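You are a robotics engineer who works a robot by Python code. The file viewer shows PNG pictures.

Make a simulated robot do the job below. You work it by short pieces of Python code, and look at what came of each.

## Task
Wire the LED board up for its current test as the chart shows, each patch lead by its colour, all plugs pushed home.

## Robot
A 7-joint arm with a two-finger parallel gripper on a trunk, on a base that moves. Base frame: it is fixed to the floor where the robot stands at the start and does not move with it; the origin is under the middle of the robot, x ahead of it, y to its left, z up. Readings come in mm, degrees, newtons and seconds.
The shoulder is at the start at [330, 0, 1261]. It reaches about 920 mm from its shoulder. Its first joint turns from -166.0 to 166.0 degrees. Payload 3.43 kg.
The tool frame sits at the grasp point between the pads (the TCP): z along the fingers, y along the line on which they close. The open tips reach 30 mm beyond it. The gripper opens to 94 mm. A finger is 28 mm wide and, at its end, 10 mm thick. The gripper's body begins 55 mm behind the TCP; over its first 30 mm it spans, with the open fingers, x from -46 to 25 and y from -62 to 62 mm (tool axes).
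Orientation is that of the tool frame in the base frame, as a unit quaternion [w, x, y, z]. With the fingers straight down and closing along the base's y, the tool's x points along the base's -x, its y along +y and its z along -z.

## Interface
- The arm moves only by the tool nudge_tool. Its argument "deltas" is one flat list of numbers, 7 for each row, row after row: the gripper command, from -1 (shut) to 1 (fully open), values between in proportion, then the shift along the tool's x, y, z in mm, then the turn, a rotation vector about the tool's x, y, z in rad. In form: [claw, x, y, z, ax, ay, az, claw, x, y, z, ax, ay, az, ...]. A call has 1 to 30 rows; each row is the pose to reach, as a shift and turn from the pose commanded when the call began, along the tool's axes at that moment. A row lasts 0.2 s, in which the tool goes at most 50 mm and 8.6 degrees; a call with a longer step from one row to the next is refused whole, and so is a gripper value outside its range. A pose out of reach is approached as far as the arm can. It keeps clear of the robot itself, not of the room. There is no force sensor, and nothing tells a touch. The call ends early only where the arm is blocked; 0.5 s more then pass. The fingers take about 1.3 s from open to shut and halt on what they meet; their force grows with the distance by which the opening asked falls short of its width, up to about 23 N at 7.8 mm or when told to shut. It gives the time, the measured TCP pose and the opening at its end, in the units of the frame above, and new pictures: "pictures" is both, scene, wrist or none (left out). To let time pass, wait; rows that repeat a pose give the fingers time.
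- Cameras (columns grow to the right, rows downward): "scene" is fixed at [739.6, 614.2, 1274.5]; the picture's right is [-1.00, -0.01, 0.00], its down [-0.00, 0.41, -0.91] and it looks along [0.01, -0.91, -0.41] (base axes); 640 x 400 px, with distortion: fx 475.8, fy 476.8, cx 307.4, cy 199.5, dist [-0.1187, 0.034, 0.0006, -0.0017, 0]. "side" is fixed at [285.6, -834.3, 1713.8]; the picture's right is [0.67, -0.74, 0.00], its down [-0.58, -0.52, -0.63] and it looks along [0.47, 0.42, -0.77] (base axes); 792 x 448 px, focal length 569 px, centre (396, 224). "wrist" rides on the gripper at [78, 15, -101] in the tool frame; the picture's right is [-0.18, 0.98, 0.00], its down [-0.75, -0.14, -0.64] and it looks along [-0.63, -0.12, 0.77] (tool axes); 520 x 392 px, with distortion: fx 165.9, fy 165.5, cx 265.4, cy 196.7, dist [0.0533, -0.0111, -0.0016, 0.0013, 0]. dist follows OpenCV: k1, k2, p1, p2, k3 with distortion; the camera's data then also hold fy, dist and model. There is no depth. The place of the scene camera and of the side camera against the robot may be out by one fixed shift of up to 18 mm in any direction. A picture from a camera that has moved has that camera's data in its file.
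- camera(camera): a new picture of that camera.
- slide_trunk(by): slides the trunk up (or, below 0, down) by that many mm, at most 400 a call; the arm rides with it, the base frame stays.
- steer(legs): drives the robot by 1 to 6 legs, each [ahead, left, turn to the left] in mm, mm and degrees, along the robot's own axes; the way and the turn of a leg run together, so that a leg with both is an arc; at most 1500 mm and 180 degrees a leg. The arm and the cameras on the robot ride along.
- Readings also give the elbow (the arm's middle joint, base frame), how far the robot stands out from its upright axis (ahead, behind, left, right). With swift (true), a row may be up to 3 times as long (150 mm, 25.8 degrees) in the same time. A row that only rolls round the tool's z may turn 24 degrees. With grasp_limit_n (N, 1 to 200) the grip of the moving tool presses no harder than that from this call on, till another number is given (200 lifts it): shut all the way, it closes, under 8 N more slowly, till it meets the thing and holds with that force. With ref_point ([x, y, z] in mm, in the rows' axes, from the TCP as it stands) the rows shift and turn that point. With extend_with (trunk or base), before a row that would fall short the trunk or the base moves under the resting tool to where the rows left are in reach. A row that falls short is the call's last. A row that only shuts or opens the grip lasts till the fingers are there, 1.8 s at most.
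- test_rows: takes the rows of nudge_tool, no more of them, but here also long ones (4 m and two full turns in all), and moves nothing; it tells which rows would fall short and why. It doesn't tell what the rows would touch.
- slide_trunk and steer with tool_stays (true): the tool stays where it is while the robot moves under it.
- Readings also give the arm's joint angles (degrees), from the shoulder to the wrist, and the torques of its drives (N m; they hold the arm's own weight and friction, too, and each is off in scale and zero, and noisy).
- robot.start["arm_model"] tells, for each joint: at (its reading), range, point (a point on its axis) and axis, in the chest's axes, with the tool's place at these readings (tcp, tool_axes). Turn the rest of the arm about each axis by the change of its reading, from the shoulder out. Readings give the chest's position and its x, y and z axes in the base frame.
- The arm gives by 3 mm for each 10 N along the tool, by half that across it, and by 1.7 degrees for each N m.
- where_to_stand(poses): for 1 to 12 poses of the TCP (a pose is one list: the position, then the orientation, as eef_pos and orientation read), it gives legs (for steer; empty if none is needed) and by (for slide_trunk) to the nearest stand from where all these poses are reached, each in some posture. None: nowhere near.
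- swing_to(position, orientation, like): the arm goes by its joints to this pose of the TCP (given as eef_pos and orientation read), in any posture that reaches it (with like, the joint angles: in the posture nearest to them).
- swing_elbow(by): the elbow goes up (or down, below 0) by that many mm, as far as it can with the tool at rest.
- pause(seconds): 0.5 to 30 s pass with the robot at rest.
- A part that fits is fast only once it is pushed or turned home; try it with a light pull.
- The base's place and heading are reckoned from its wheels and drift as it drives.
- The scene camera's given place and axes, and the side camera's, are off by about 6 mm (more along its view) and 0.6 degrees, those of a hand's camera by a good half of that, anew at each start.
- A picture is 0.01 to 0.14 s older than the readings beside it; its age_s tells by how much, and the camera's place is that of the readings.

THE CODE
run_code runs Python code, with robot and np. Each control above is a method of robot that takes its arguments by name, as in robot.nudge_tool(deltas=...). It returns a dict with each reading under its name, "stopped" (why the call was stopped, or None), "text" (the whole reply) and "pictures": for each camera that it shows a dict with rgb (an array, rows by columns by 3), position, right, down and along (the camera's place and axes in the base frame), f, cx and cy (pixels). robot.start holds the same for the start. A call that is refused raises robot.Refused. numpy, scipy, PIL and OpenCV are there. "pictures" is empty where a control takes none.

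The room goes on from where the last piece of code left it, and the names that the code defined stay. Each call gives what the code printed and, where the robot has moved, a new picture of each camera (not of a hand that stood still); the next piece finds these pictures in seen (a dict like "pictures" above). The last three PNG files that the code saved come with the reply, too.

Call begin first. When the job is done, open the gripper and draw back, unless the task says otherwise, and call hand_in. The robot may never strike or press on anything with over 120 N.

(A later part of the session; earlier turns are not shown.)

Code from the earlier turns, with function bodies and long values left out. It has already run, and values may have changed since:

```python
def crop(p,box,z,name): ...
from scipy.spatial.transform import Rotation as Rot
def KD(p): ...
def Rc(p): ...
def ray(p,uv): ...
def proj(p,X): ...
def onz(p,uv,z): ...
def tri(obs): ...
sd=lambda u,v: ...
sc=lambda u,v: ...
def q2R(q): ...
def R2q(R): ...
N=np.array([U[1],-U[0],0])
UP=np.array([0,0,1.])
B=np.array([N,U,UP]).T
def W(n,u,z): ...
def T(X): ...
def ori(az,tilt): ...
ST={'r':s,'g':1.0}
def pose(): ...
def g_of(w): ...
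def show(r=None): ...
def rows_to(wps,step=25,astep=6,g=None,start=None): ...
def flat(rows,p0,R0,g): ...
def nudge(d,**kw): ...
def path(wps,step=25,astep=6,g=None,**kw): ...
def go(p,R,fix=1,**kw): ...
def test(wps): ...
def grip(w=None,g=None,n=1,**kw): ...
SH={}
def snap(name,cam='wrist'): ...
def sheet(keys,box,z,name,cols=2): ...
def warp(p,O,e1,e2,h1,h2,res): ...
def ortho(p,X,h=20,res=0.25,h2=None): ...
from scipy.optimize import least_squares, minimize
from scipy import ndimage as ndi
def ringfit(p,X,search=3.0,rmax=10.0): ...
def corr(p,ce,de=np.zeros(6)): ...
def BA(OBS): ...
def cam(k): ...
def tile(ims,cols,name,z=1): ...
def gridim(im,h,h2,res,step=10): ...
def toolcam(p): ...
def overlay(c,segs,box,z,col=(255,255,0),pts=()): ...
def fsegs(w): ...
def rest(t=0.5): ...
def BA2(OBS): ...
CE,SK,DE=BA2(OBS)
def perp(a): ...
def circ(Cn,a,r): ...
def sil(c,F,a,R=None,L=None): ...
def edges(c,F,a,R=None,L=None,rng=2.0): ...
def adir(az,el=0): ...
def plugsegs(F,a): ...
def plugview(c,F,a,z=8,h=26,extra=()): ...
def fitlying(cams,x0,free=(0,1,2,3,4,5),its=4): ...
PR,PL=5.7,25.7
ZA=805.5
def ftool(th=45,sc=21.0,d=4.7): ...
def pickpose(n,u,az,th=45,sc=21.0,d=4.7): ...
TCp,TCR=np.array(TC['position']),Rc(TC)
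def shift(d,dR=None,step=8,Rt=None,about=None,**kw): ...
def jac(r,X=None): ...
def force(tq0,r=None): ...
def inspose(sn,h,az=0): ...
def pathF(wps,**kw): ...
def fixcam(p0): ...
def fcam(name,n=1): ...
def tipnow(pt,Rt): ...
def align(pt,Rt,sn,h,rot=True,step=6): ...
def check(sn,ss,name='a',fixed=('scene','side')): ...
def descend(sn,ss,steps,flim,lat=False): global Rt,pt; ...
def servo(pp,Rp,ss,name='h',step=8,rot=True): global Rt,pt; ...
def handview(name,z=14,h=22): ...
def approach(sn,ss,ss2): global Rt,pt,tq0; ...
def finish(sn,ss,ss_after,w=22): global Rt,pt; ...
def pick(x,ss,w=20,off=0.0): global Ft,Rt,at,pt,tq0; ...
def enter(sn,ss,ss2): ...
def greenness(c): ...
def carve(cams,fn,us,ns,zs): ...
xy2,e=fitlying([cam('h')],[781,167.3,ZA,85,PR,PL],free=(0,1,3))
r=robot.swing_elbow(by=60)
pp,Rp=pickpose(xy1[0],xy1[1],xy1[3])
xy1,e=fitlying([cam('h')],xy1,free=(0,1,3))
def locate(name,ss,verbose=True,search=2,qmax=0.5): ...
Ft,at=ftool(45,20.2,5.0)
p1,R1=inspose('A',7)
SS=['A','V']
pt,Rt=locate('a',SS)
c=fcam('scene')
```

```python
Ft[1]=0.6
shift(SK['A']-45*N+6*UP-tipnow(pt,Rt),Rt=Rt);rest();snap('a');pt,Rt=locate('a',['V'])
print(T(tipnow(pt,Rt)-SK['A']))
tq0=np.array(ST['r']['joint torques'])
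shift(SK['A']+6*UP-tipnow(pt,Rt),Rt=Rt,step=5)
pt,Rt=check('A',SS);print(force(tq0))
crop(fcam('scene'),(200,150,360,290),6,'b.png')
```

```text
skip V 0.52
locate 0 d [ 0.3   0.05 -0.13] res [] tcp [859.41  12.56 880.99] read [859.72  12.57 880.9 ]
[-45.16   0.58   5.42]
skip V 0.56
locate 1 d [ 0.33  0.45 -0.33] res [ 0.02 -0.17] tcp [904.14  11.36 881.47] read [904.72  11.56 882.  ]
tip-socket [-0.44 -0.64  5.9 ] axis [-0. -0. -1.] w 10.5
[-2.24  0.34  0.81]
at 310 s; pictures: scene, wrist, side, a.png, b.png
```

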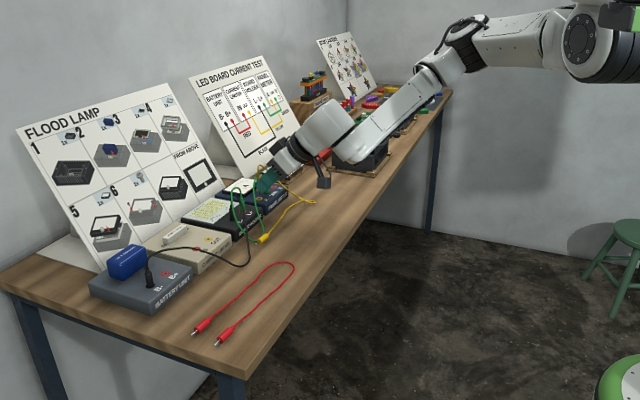

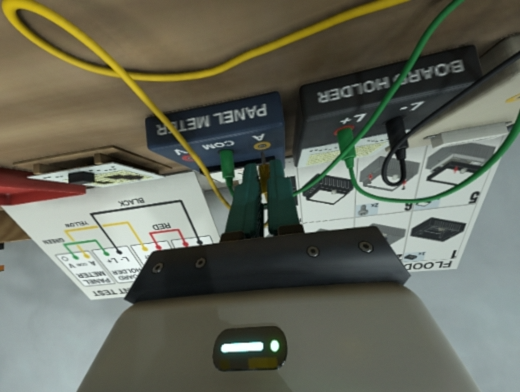

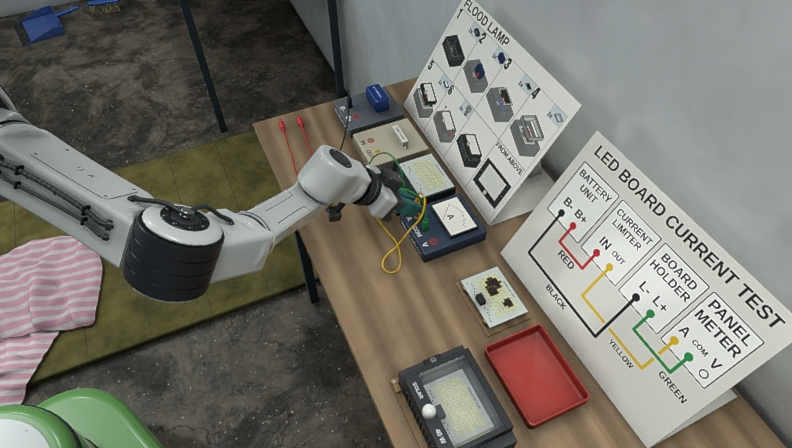

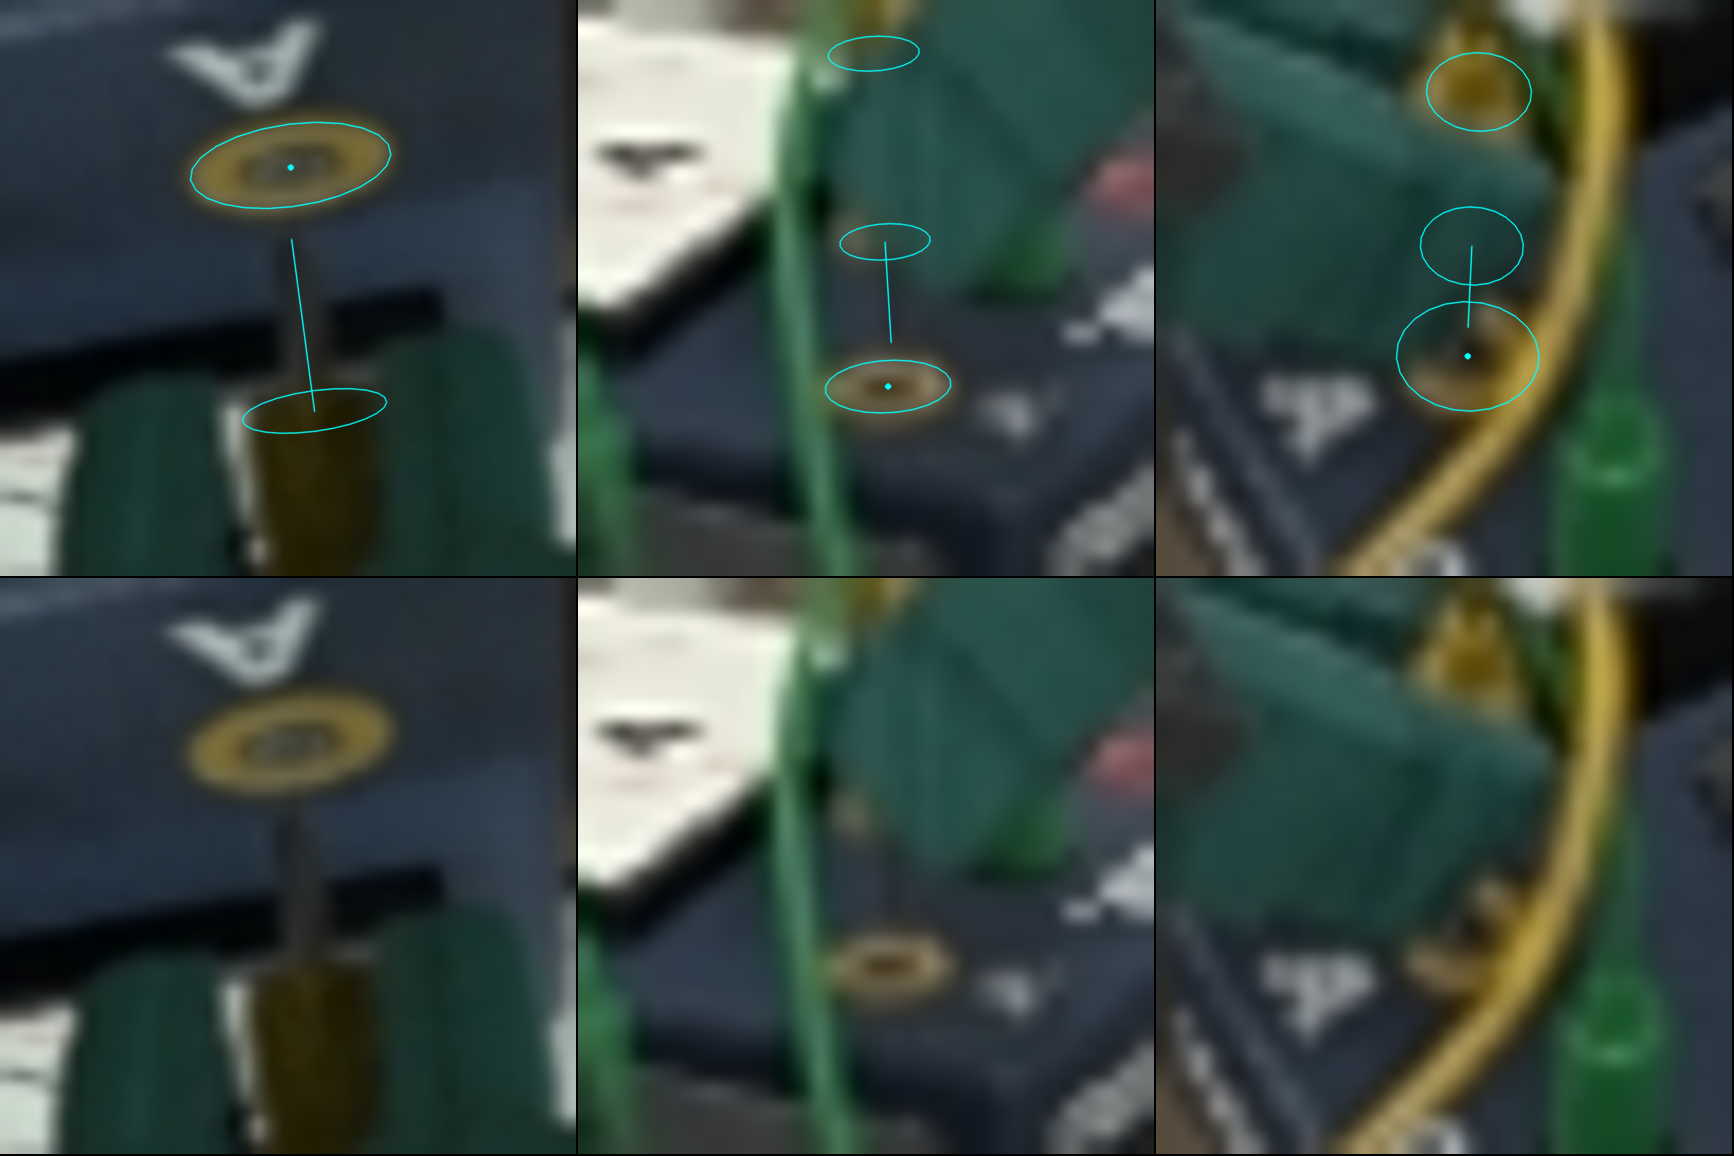

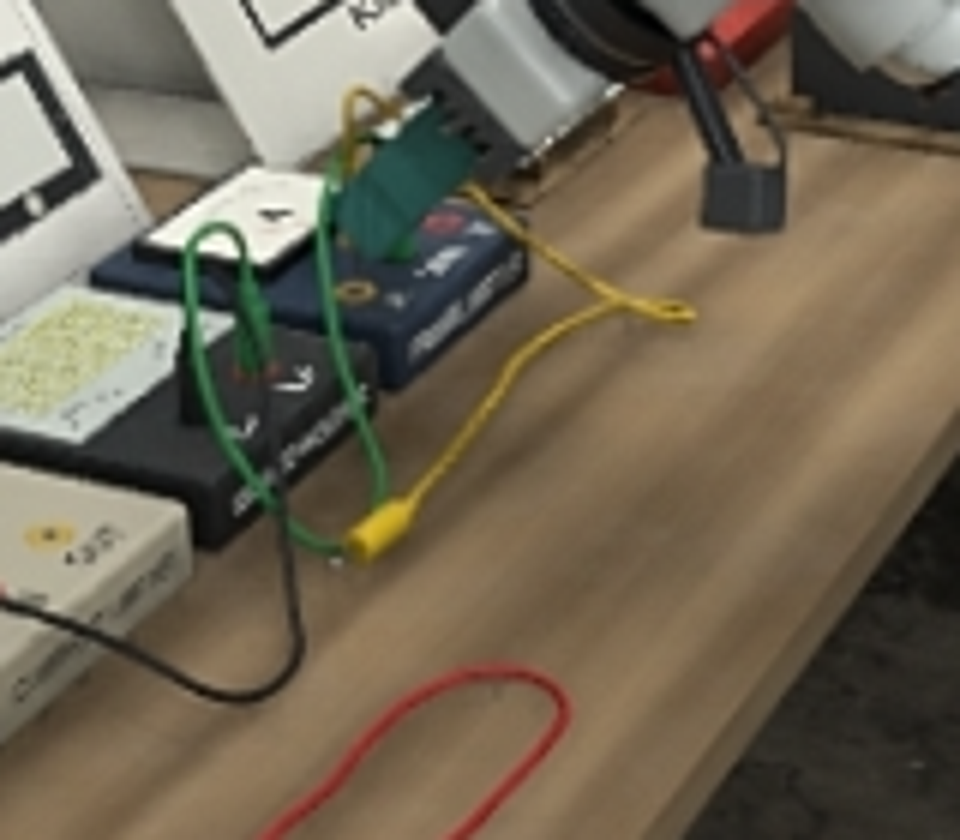

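```python
Ft[1]=0.7
align(pt,Rt,'A',4,rot=False);rest();snap('a');pt,Rt=locate('a',['A']);e=T(tipnow(pt,Rt)-SK['A']);print(e)
tq0=np.array(ST['r']['joint torques'])
shift(W(-0.7*e[0],-0.7*e[1],1.5-e[2]),Rt=Rt)
S2=[]
import io,contextlib
_loc=locate
def locate(name,ss,verbose=True,**k):
    if verbose: return _loc(name,ss,True,**k)
    with contextlib.redirect_stdout(io.StringIO()): return _loc(name,ss,False,**k)
descend('A',S2,[1.5,1.5,1.5,1.5],5)
pt,Rt=check('A',S2)
```

```text
locate 1 d [ 0.34 -0.43 -0.27] res [0.03 0.09] tcp [905.11  12.5  879.35] read [905.28  12.02 878.7 ]
[0.53 0.62 3.78]
dz 1.5 tip [-0.15 -0.42  0.53] F [-2.46 -0.5   1.86] w 10.5
dz 1.5 tip [-0.19  1.49 -1.87] F [-2.58  0.11  1.5 ] w 10.5
dz 1.5 tip [-0.12  0.61 -2.2 ] F [1.18 0.59 3.23] w 10.5
dz 1.5 tip [ 1.52  0.2  -4.84] F [0.39 0.51 4.57] w 10.5
locate 0 d [-0.3   0.94 -0.41] res [] tcp [905.8   12.03 870.58] read [905.51  13.   870.3 ]
tip-socket [ 1.47  0.19 -4.84] axis [ 0.  0. -1.] w 10.5
at 316 s; pictures: scene, wrist, side, a.png
```

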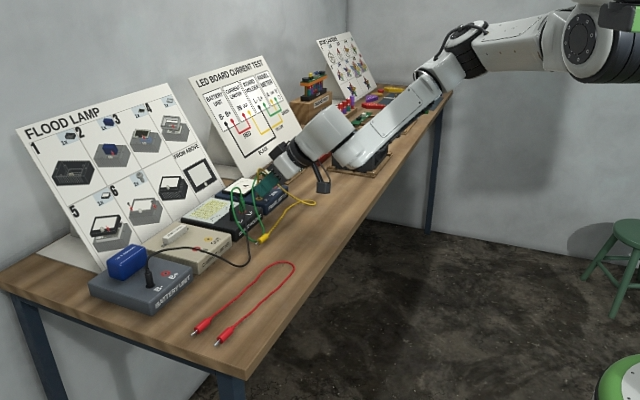

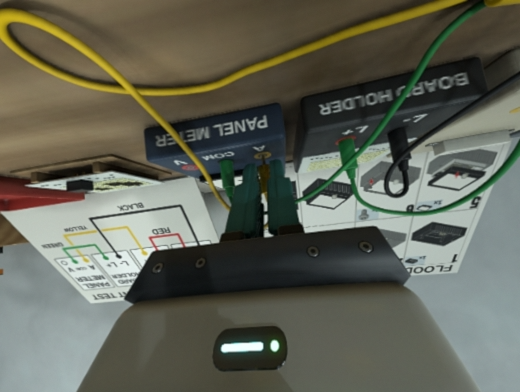

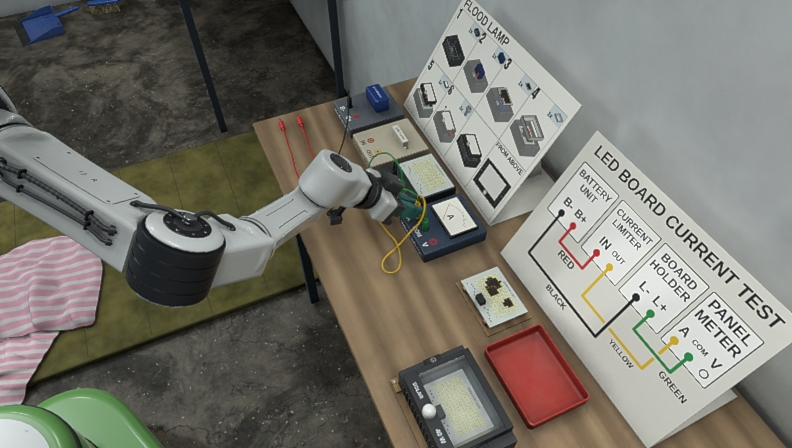

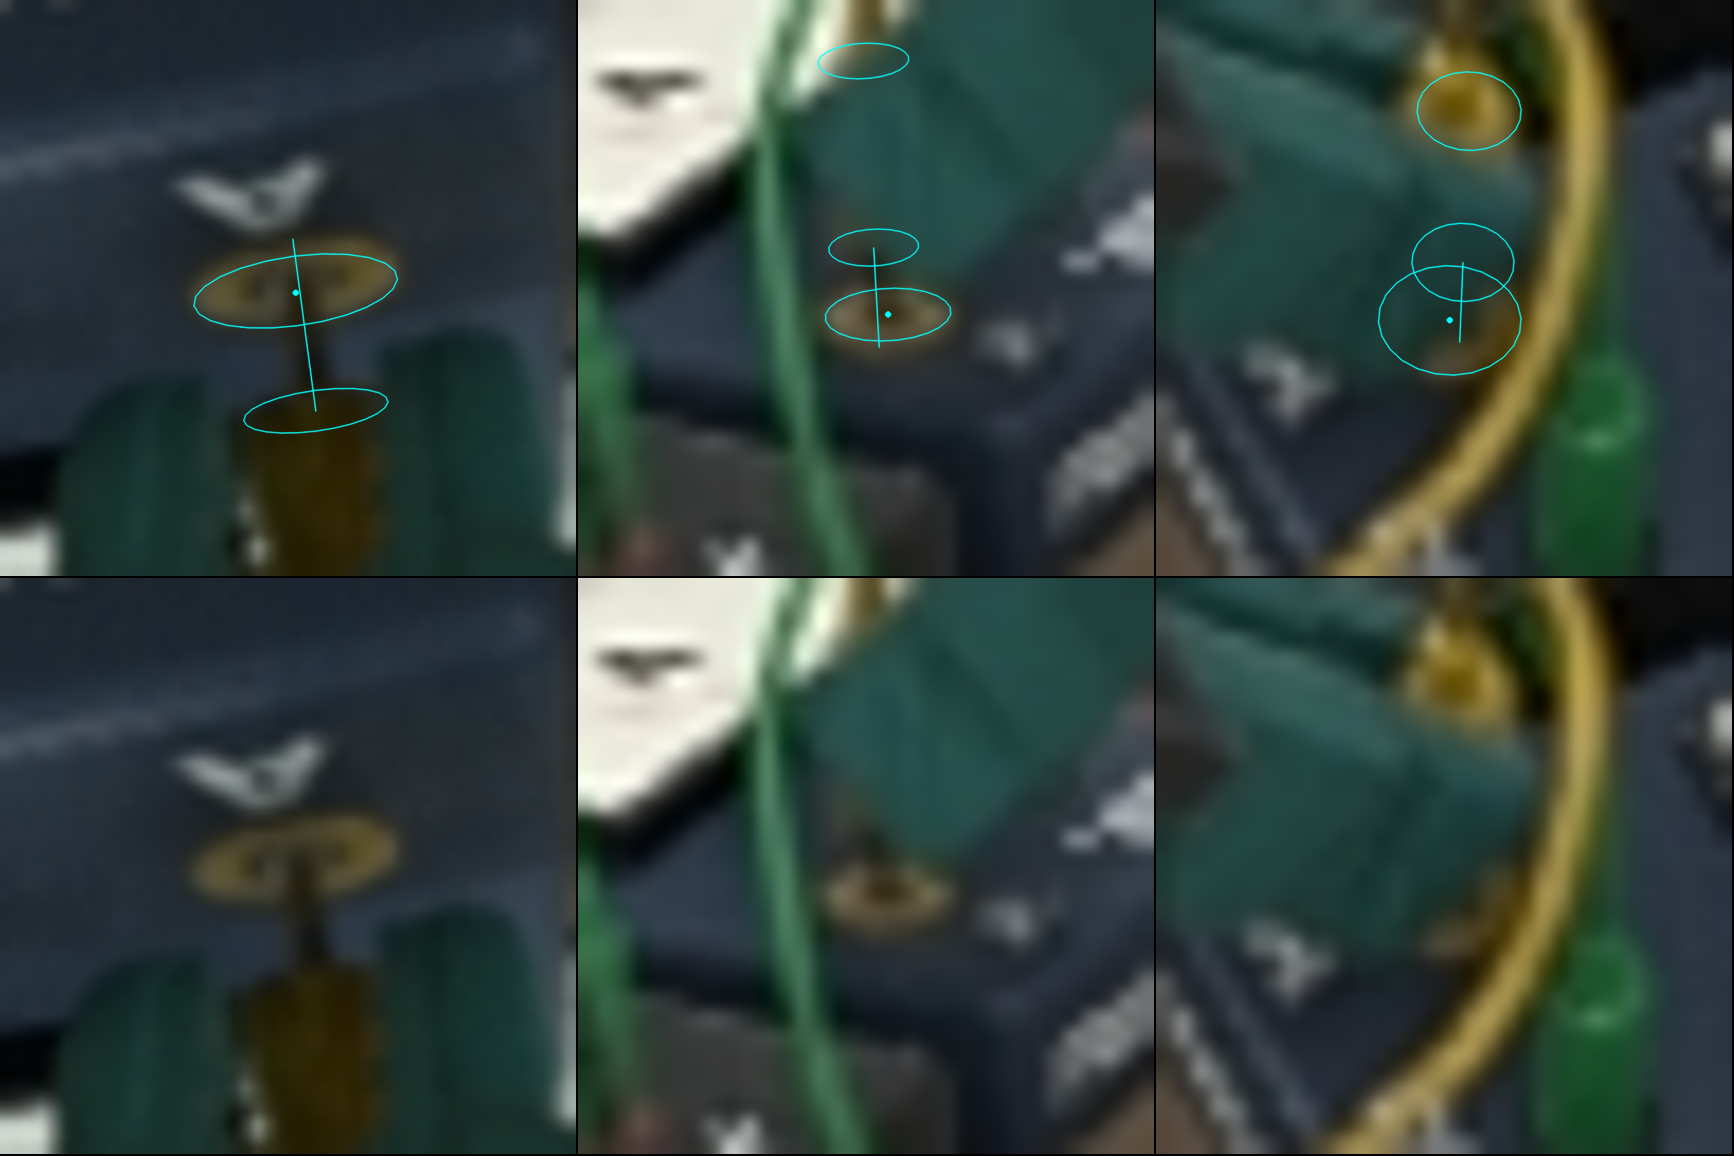

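```python
descend('A',S2,[3,3,3,2,2,2,2,2],14)
def ease(sn,ss,to=1.0):
    for i in range(8):
        F=force(tq0)
        if F[2]<to: break
        descend(sn,ss,[-min(4,max(1.0,(F[2]-to+.5)*0.45))],40)
ease('A',S2)
grip(15);shift(2.0*UP,Rt=Rt);grip(g=-1);rest();Ft=Ft+2.0*at;print('regripped',ST['r']['width'],force(tq0))
descend('A',S2,[2,2,2,2,2,1.5,1.5],15.5)
pt,Rt=check('A',S2)
```

```text
dz 3 tip [ 1.06 -0.78 -5.87] F [3.84 0.48 2.55] w 10.5
dz 3 tip [ 0.46 -0.69 -7.94] F [2.12 0.38 5.42] w 10.5
dz 3 tip [ 1.12  0.7  -9.13] F [ 1.53 -0.87  9.43] w 10.5
dz 2 tip [  0.47   0.22 -10.17] F [-1.54 -0.59 10.91] w 10.5
dz 2 tip [  0.53   0.07 -13.94] F [-2.06 -0.39  9.74] w 10.5
dz 2 tip [  0.66  -0.21 -14.3 ] F [-1.48  0.25 12.77] w 10.5
dz 2 tip [  0.67  -0.21 -14.32] F [-4.05  0.14 16.4 ] w 10.5
dz -4 tip [  0.53  -0.21 -14.32] F [-3.56 -0.18 10.2 ] w 10.5
dz -4 tip [  0.96   0.38 -13.97] F [-0.62 -0.24 -0.3 ] w 10.5
regripped 10.5 [-1.77  0.25  1.88]
dz 2 tip [ -0.03  -0.04 -14.06] F [-3.04  0.08  4.76] w 10.5
dz 2 tip [ -0.23  -0.53 -13.69] F [-0.85 -0.11  7.51] w 10.5
dz 2 tip [  0.51  -0.06 -14.18] F [-1.2  -1.21 10.63] w 10.5
dz 2 tip [  1.39  -0.32 -13.45] F [-0.42 -0.84 15.4 ] w 10.5
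dz 2 tip [  1.47  -0.3  -13.53] F [-3.   -0.91 18.54] w 10.5
locate 0 d [-0.1   0.27  0.08] res [] tcp [905.    11.7  863.46] read [904.87  11.96 863.3 ]
tip-socket [  1.43  -0.38 -13.55] axis [ 0.02 -0.   -1.  ] w 10.5
at 332 s; pictures: scene, wrist, side, a.png
```

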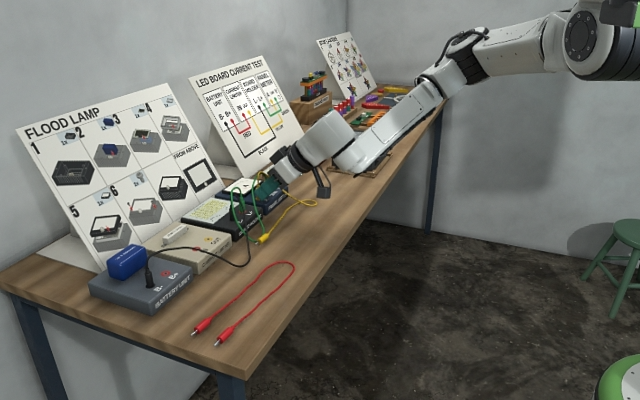

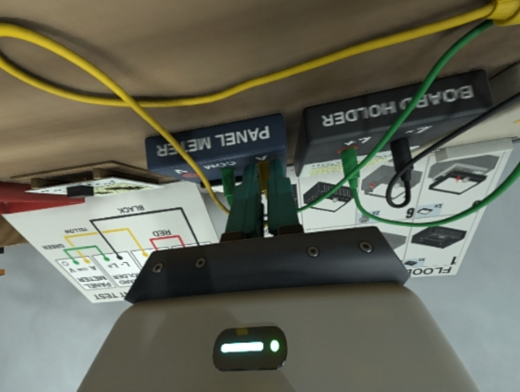

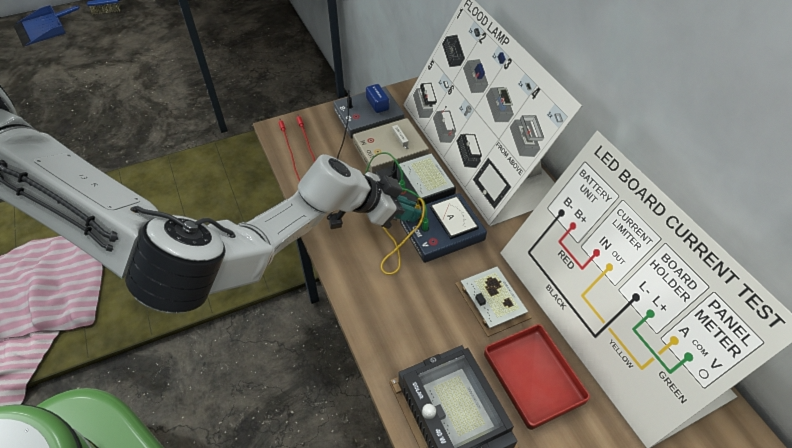

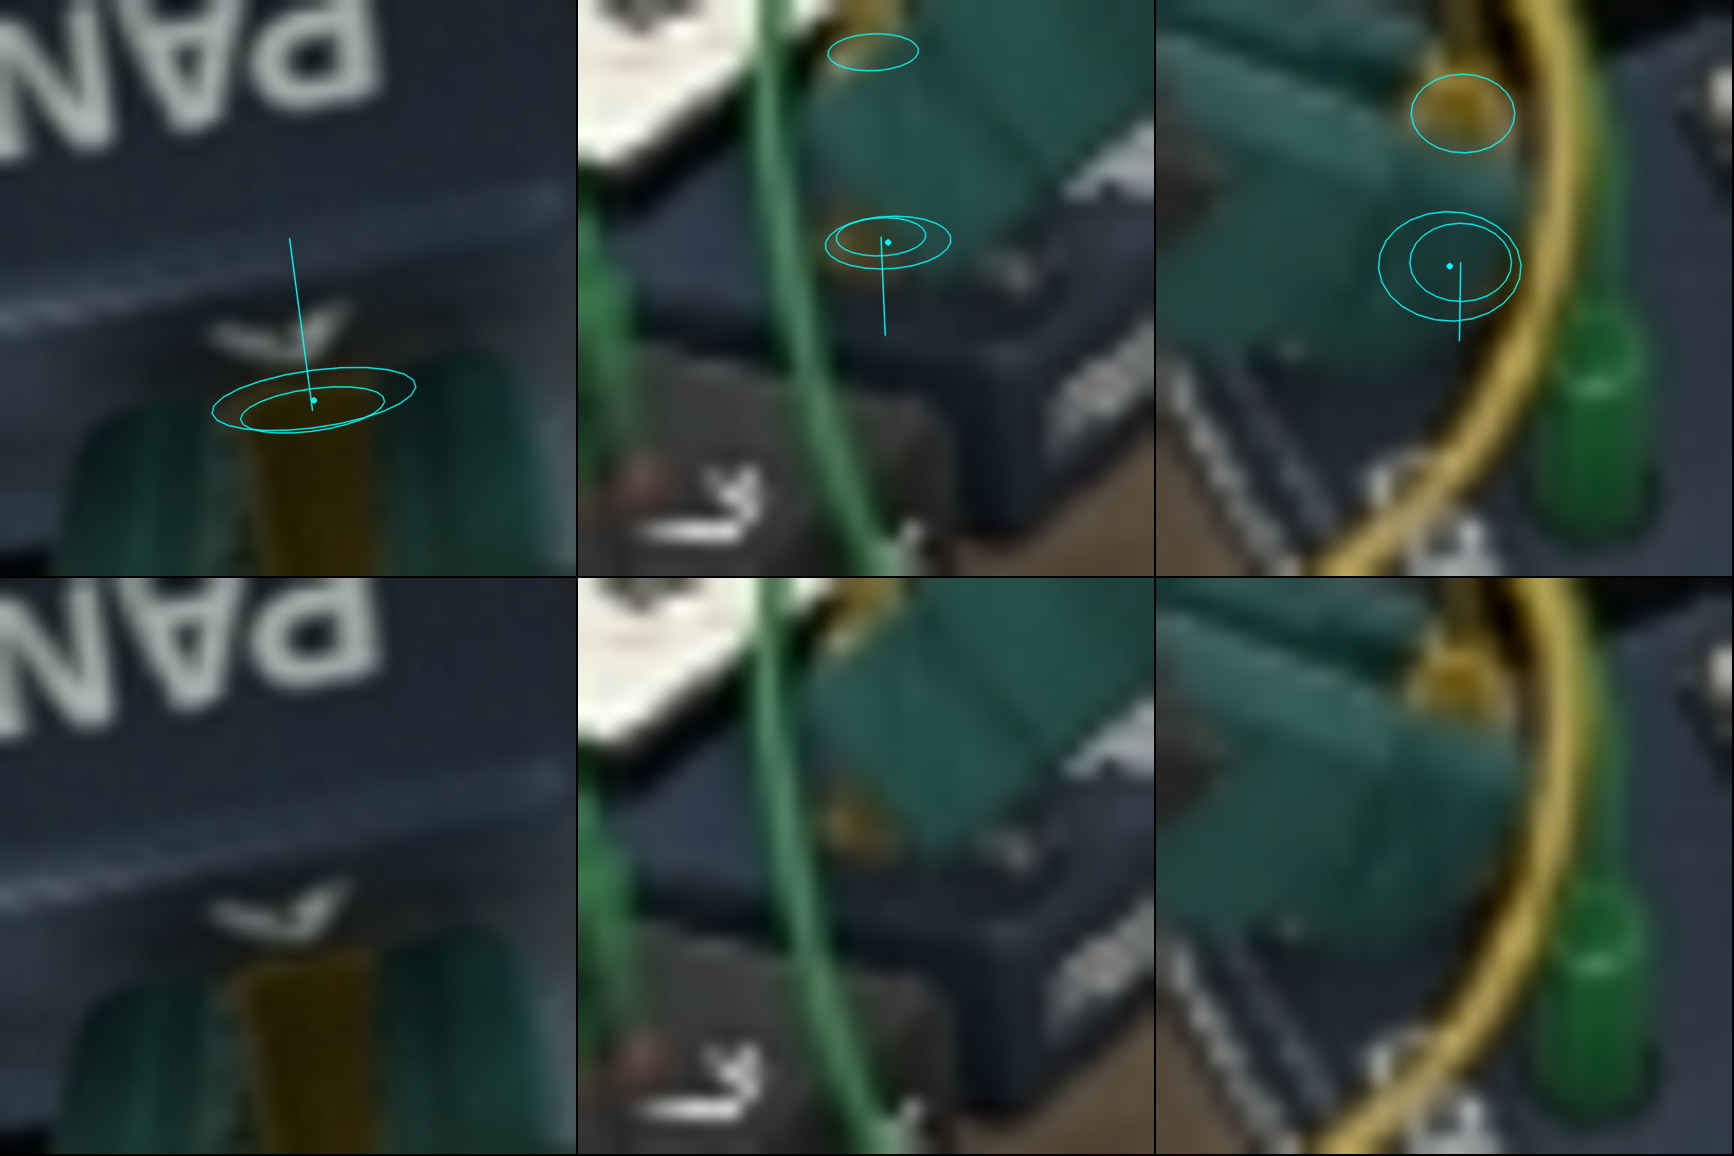

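```python
finish('A',S2,['V'],w=18)
p0,R0=pose()
path([(W(820,15,930),R0),(W(810,30,975),R0),(W(820,70,975),ori(-45,0)),(W(838,70,940),ori(-90,-45))]);rest();show();snap('h')
pt,Rt=locate('h',['IN','OUT','V','B+'])
crop(fcam('scene'),(190,160,350,290),6.5,'b.png')
crop(SH['h'],(200,60,420,250),5,'c.png')
```

```text
dz -4 tip [  0.97  -0.06 -13.65] F [-3.86 -0.26 12.58] w 10.5
dz -4 tip [  0.9   -0.35 -14.18] F [-1.12 -0.77  4.11] w 10.5
dz -2.9733988607498767 tip [  0.43  -0.31 -13.81] F [-1.34 -0.33 -0.34] w 10.5
dz -1.2 tip [  0.5   -0.12 -13.94] F [-1.39 -1.82 -7.12] w 10.5
locate 1 d [-0.78  0.31  0.04] res [-0.29  0.47] tcp [875.56  12.37 892.77] read [874.77  13.53 891.9 ]
t 345.5 tcp(n,u,z) [838.4   69.38 940.5 ] zt [-0.    0.7  -0.71] w 18.4 q [82.5, 84.6, -99.2, 89.2, 127.9, -62.0, 106.0] elb [414.4, -361.2, 1187.4] stopped None
skip V 0.63
locate 2 d [-0.01  0.49  0.68] res [ 0.37 -0.48 -0.32  0.45] tcp [838.53  68.95 940.25] read [838.4   69.38 940.5 ]
at 346 s; pictures: scene, wrist, side, a.png, b.png, c.png
```

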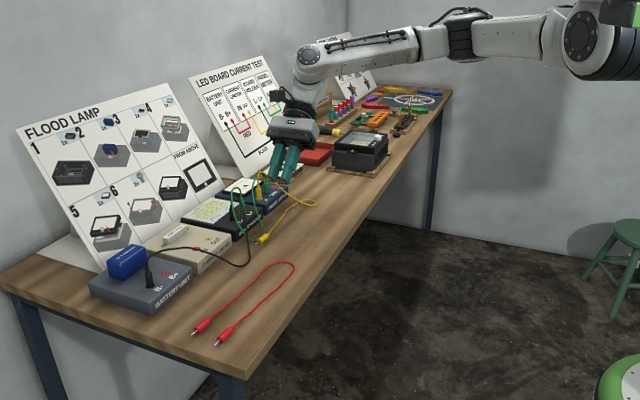

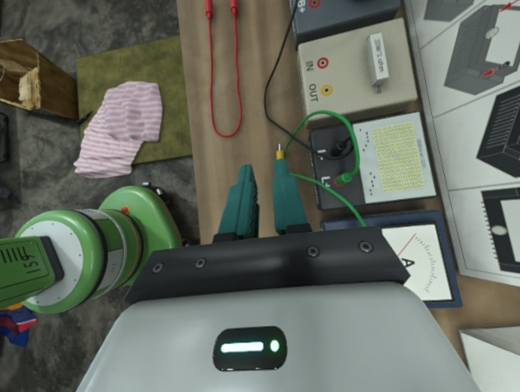

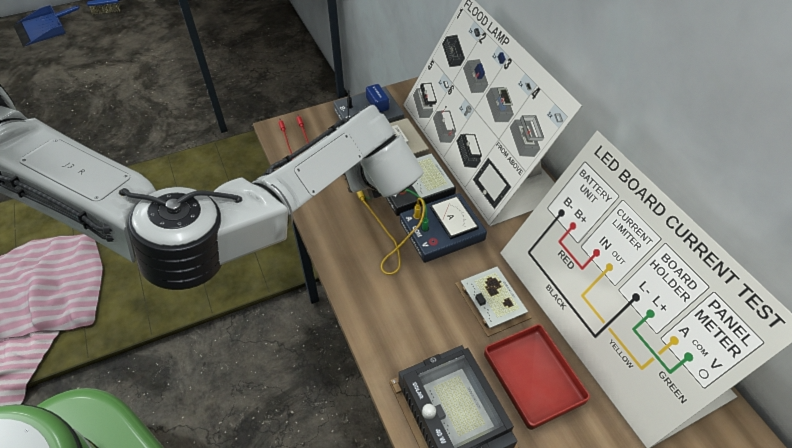

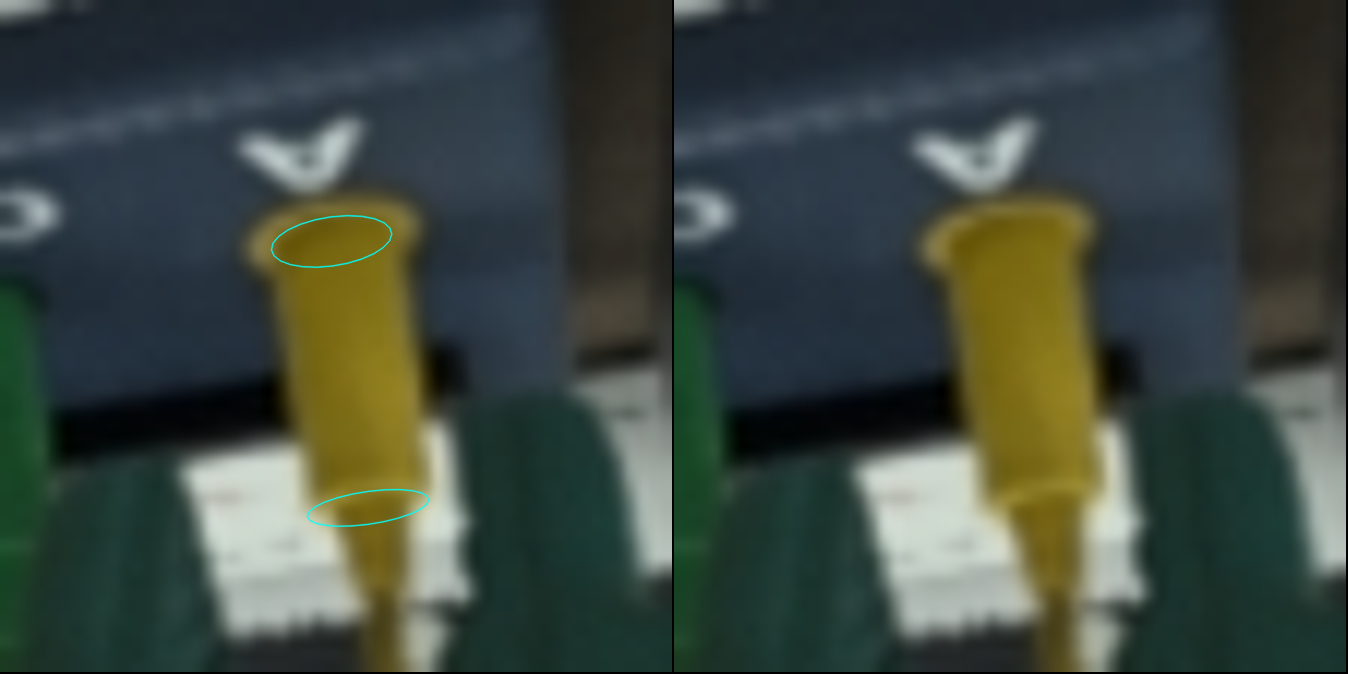

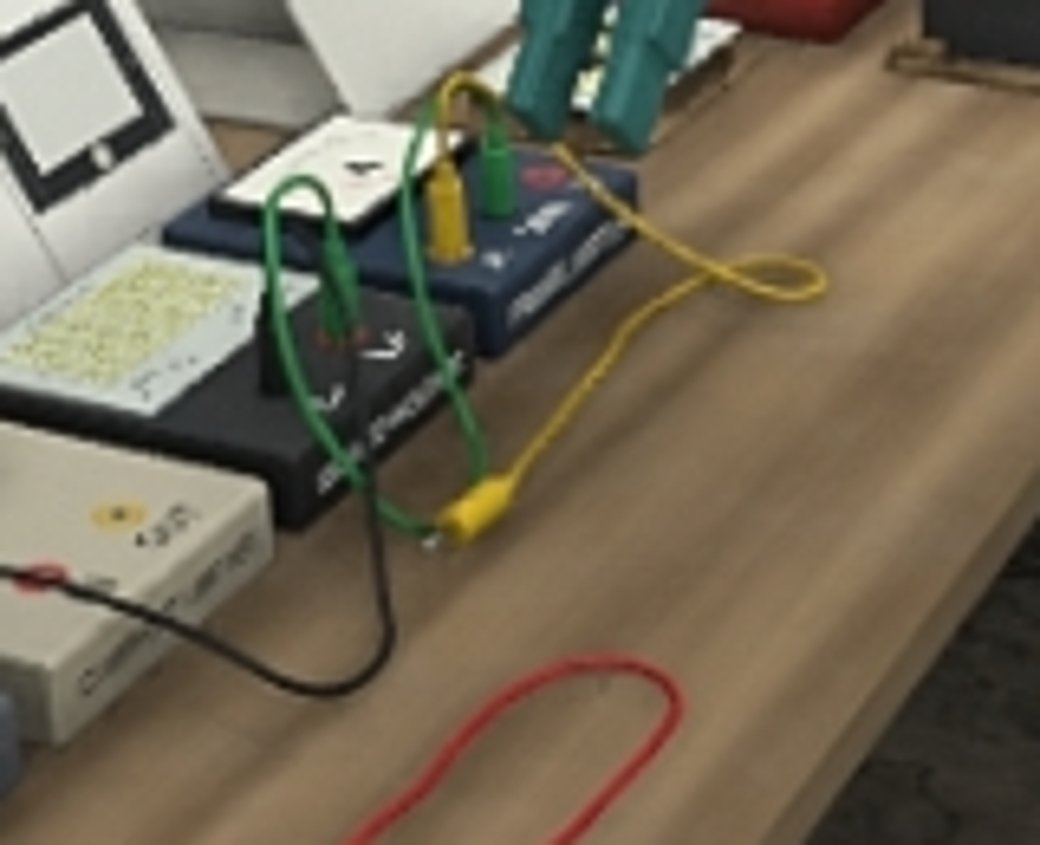

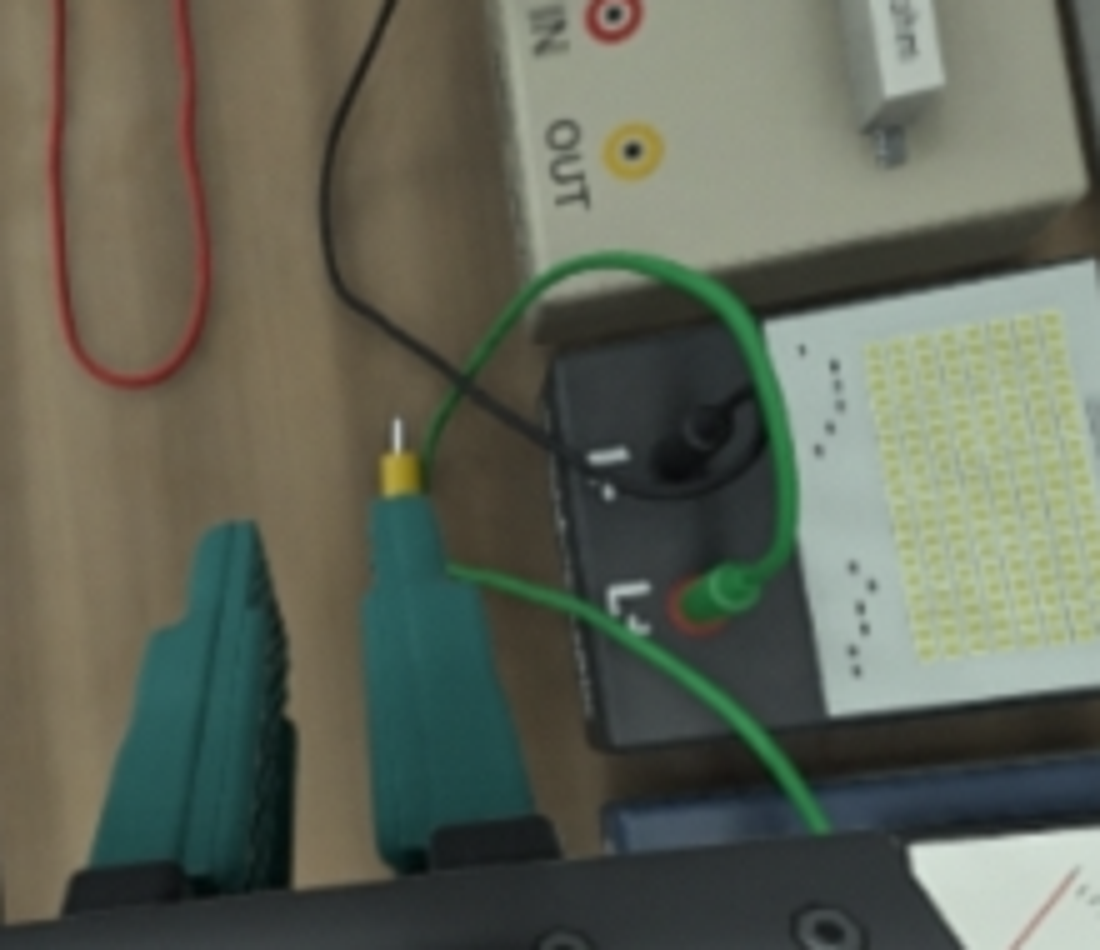

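```python
go(W(850,45,915),ori(-90,-45),fix=0,step=15);rest();show();snap('h')
pt,Rt=locate('h',['IN','OUT'])
path([(W(800,90,935),ori(-45,-10)),(W(830,130,925),ori(0,15))]);rest();show();snap('h3');locate('h3',['IN','OUT','V'])
tile([gridim(ortho(cam(k),W(860,125,ZA),70,0.15,45),70,45,0.15) for k in ('h','h3')],1,'a.png')
carve([cam('h'),cam('h3'),fcam('scene')],greenness,[50,70,90,100,110,120,130,140,150,160],np.arange(830,900,1.),np.arange(800,880,1.))
```

```text
t 347.0 tcp(n,u,z) [849.51  43.46 914.3 ] zt [ 0.    0.71 -0.71] w 18.4 q [81.4, 81.2, -98.7, 81.5, 127.4, -65.5, 101.1] elb [421.4, -356.4, 1166.6] stopped None
locate 2 d [ 0.53 -0.39 -0.25] res [-0.04 -0.55  0.03  0.52] tcp [848.8   43.84 914.99] read [849.51  43.46 914.3 ]
t 351.8 tcp(n,u,z) [830.29 131.68 927.4 ] zt [ 0.26 -0.   -0.97] w 18.4 q [69.6, 99.7, -117.8, 117.5, 68.9, -56.9, 78.8] elb [488.6, -333.5, 1270.0] stopped None
skip V 0.54
locate 2 d [-0.15  0.03  0.27] res [-0.4   0.03  0.21 -0.08] tcp [830.48 131.56 926.81] read [830.29 131.68 927.4 ]
50 [853.  50. 879.] 0.2
70 [899.  70. 879.] 0.85
90 [894.  90. 842.] 1.79
100 [882. 100. 827.] 2.67
110 [868. 110. 812.] 2.33
120 [863. 120. 808.] 1.72
130 [870. 130. 866.] 1.43
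140 [881. 140. 879.] 0.87
150 [865. 150. 806.] 1.42
160 [873. 160. 815.] 2.11
at 352 s; pictures: scene, wrist, side, a.png
```

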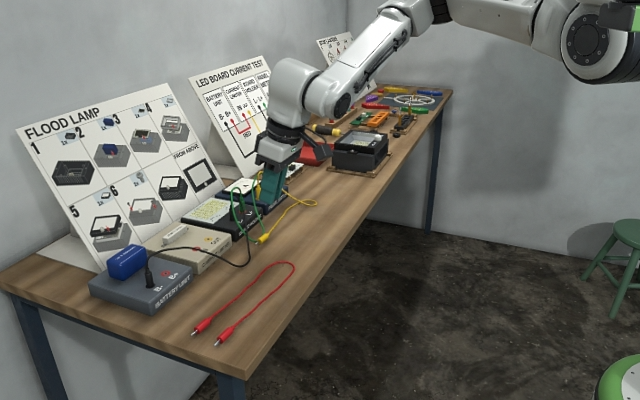

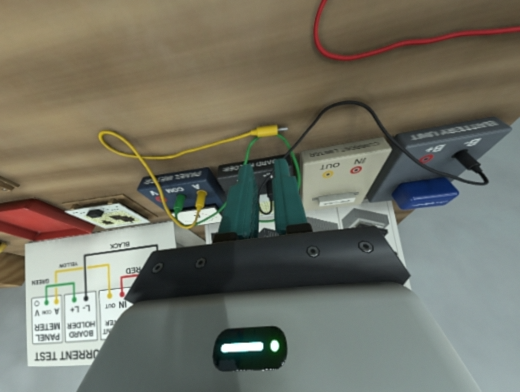

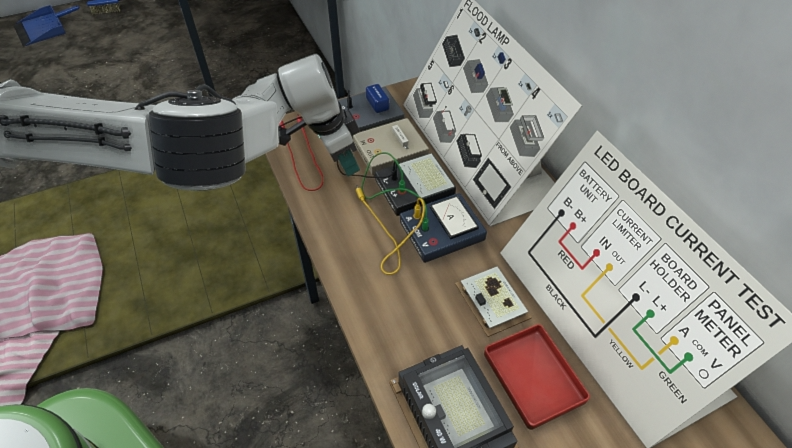

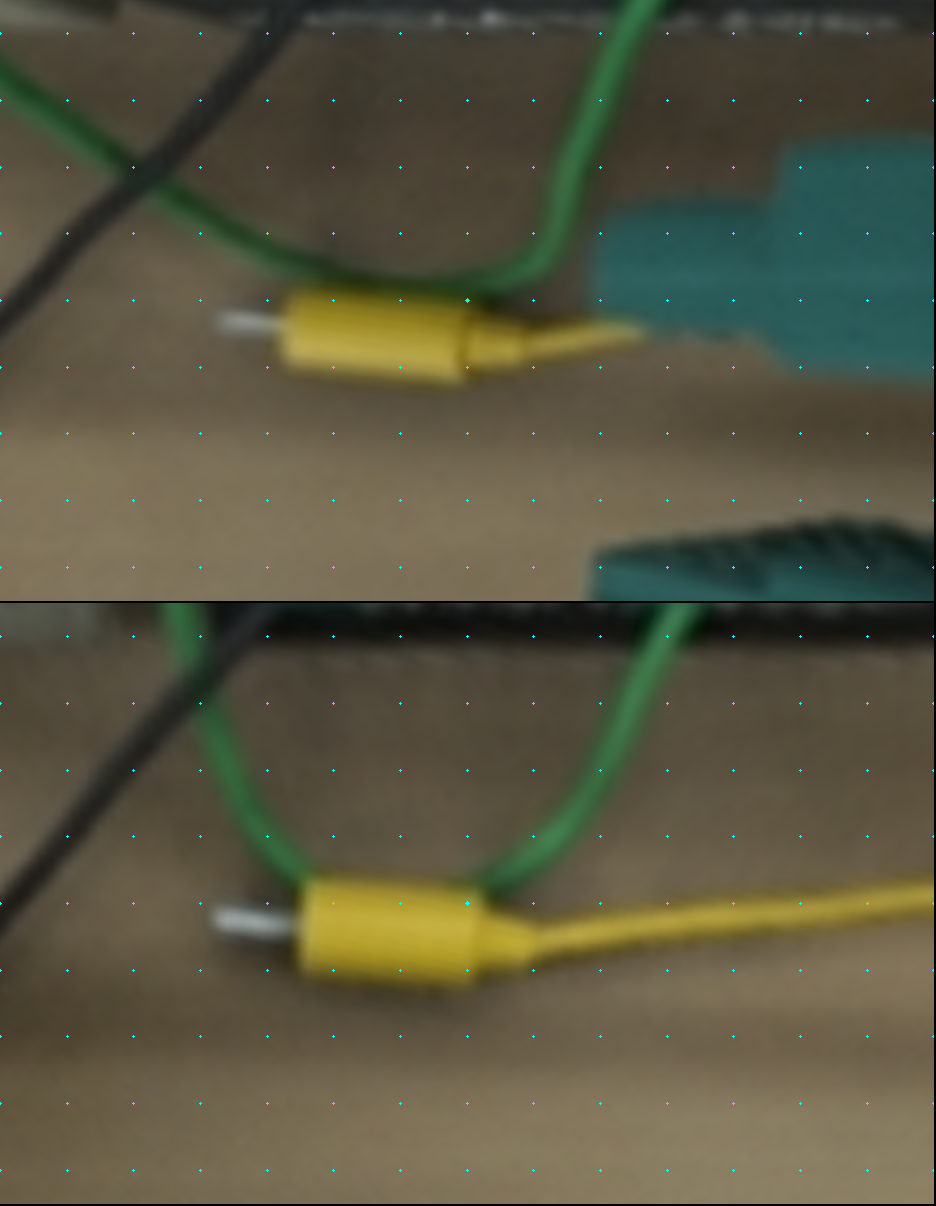

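```python
Rv=ori(-90,0)
path([(W(835,100,945),ori(-40,5)),(W(858,84,930),Rv)]);rest();snap('h');pt,Rt=locate('h',['IN','OUT'])
if abs(ST['r']['width']-15)>2: grip(15)
servo(W(858.5,84,870),Rv,['IN','OUT'],step=12)
def yellowness(c):
    im=c['rgb'].astype(float);return np.clip((np.minimum(im[...,0],im[...,1])-im[...,2]-45)/30,0,1)
carve([cam('h3'),fcam('scene')],yellowness,[60,70,85,100],np.arange(835,880,.5),np.array([802.,802.5]))
crop(fcam('scene'),(210,160,330,270),8,'b.png');crop(SH['h'],(200,60,420,250),4,'c.png')
```

```text
locate 0 d [-0.08 -0.7  -0.38] res [] tcp [857.88  84.06 927.82] read [857.89  83.26 927.5 ]
err [-0.27  0.31 -1.9 ] rot [-0.09 -0.08 -0.13] w 15.3
60 [863.  60. 802.] 1.4
70 [861.   70.  802.5] 1.39
85 [860.   85.  802.5] 1.48
100 [858.5 100.  802. ] 1.38
at 359 s; pictures: scene, wrist, side, b.png, c.png
```

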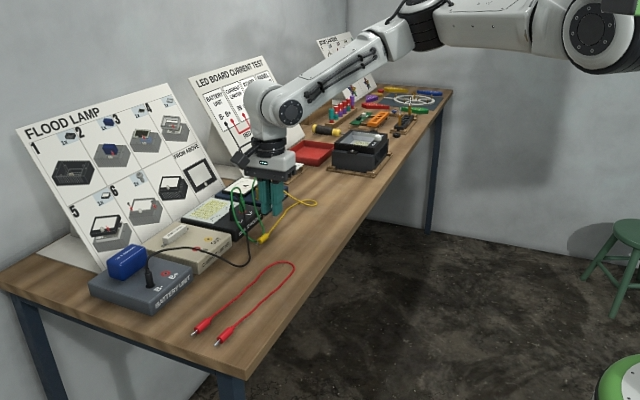

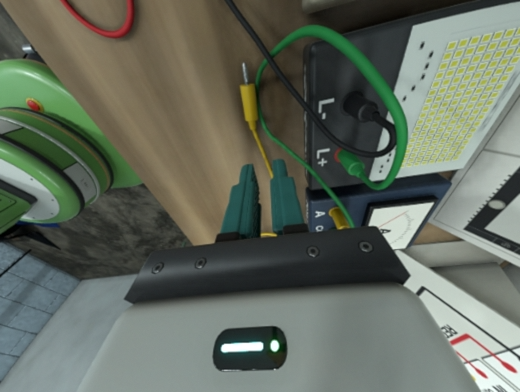

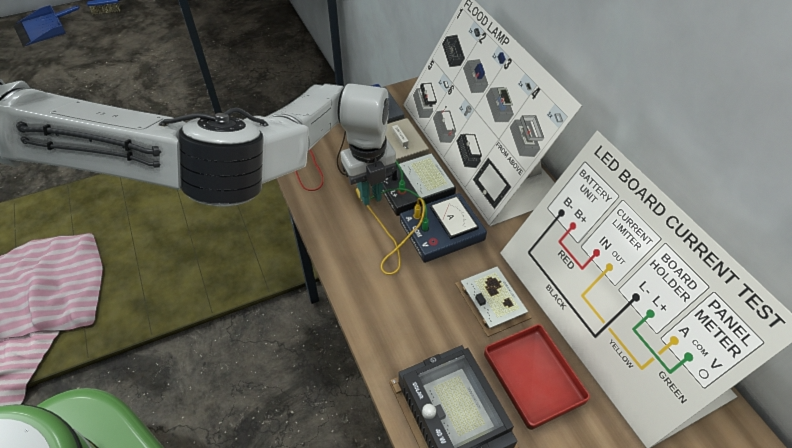

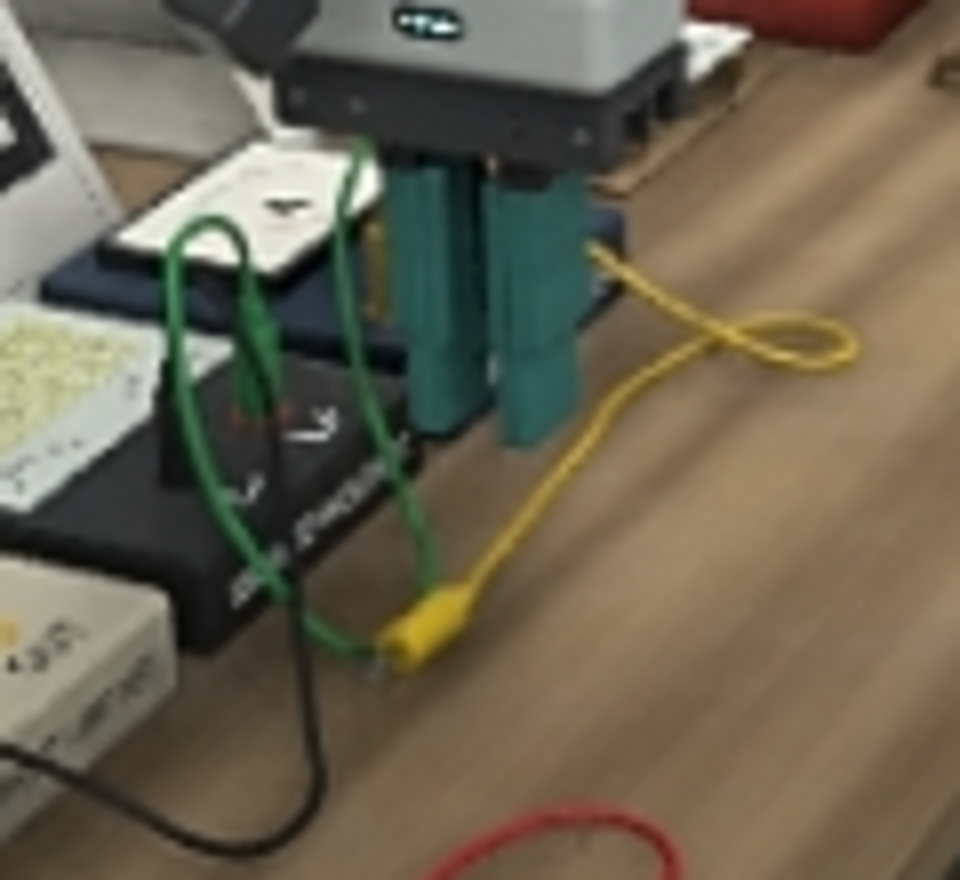

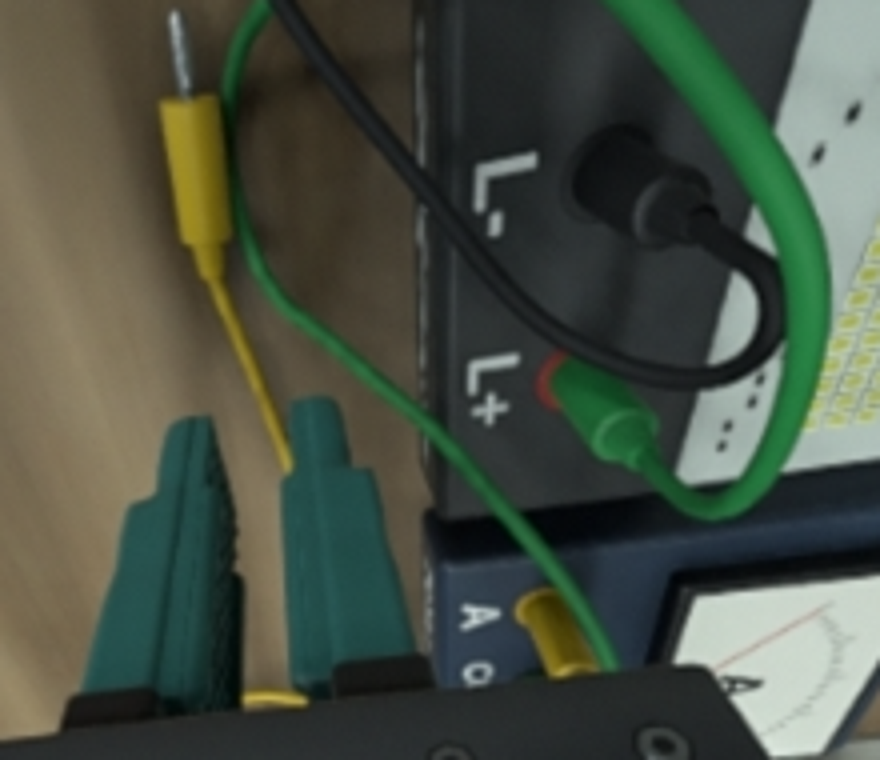

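```python
tq0=np.array(ST['r']['joint torques'])
for z in (850,836,832,830.6):
    servo(W(859,84,z),Rv,[],step=6,rot=False);F=force(tq0);print(F)
    if F[2]>3.5:break
SH['pre']=SH['h']
if F[2]>2: shift(0.8*UP,Rt=Rt)
grip(g=-1,grasp_limit_n=8);rest();print('w',ST['r']['width']);snap('g')
shift(W(-15,0,2),Rt=Rt,step=4);rest();snap('g2')
sheet(['pre','g','g2'],(200,40,380,240),3,'a.png',cols=3)
```

```text
err [-1.2   0.16  1.77] rot [-0.11 -0.16 -0.11] w 15.3
[ 0.29 -0.01 -0.06]
err [0.85 0.71 0.36] rot [-0.09 -0.11 -0.14] w 15.3
[-0.08  0.2   0.05]
err [-0.6   1.53 -0.83] rot [-0.07 -0.13 -0.14] w 15.3
[-0.04 -0.01  0.15]
err [-0.34 -2.21 -0.65] rot [-0.06 -0.12 -0.06] w 15.3
[ 0.38 -0.01 -0.14]
w 3.0
at 368 s; pictures: scene, wrist, side, a.png
```

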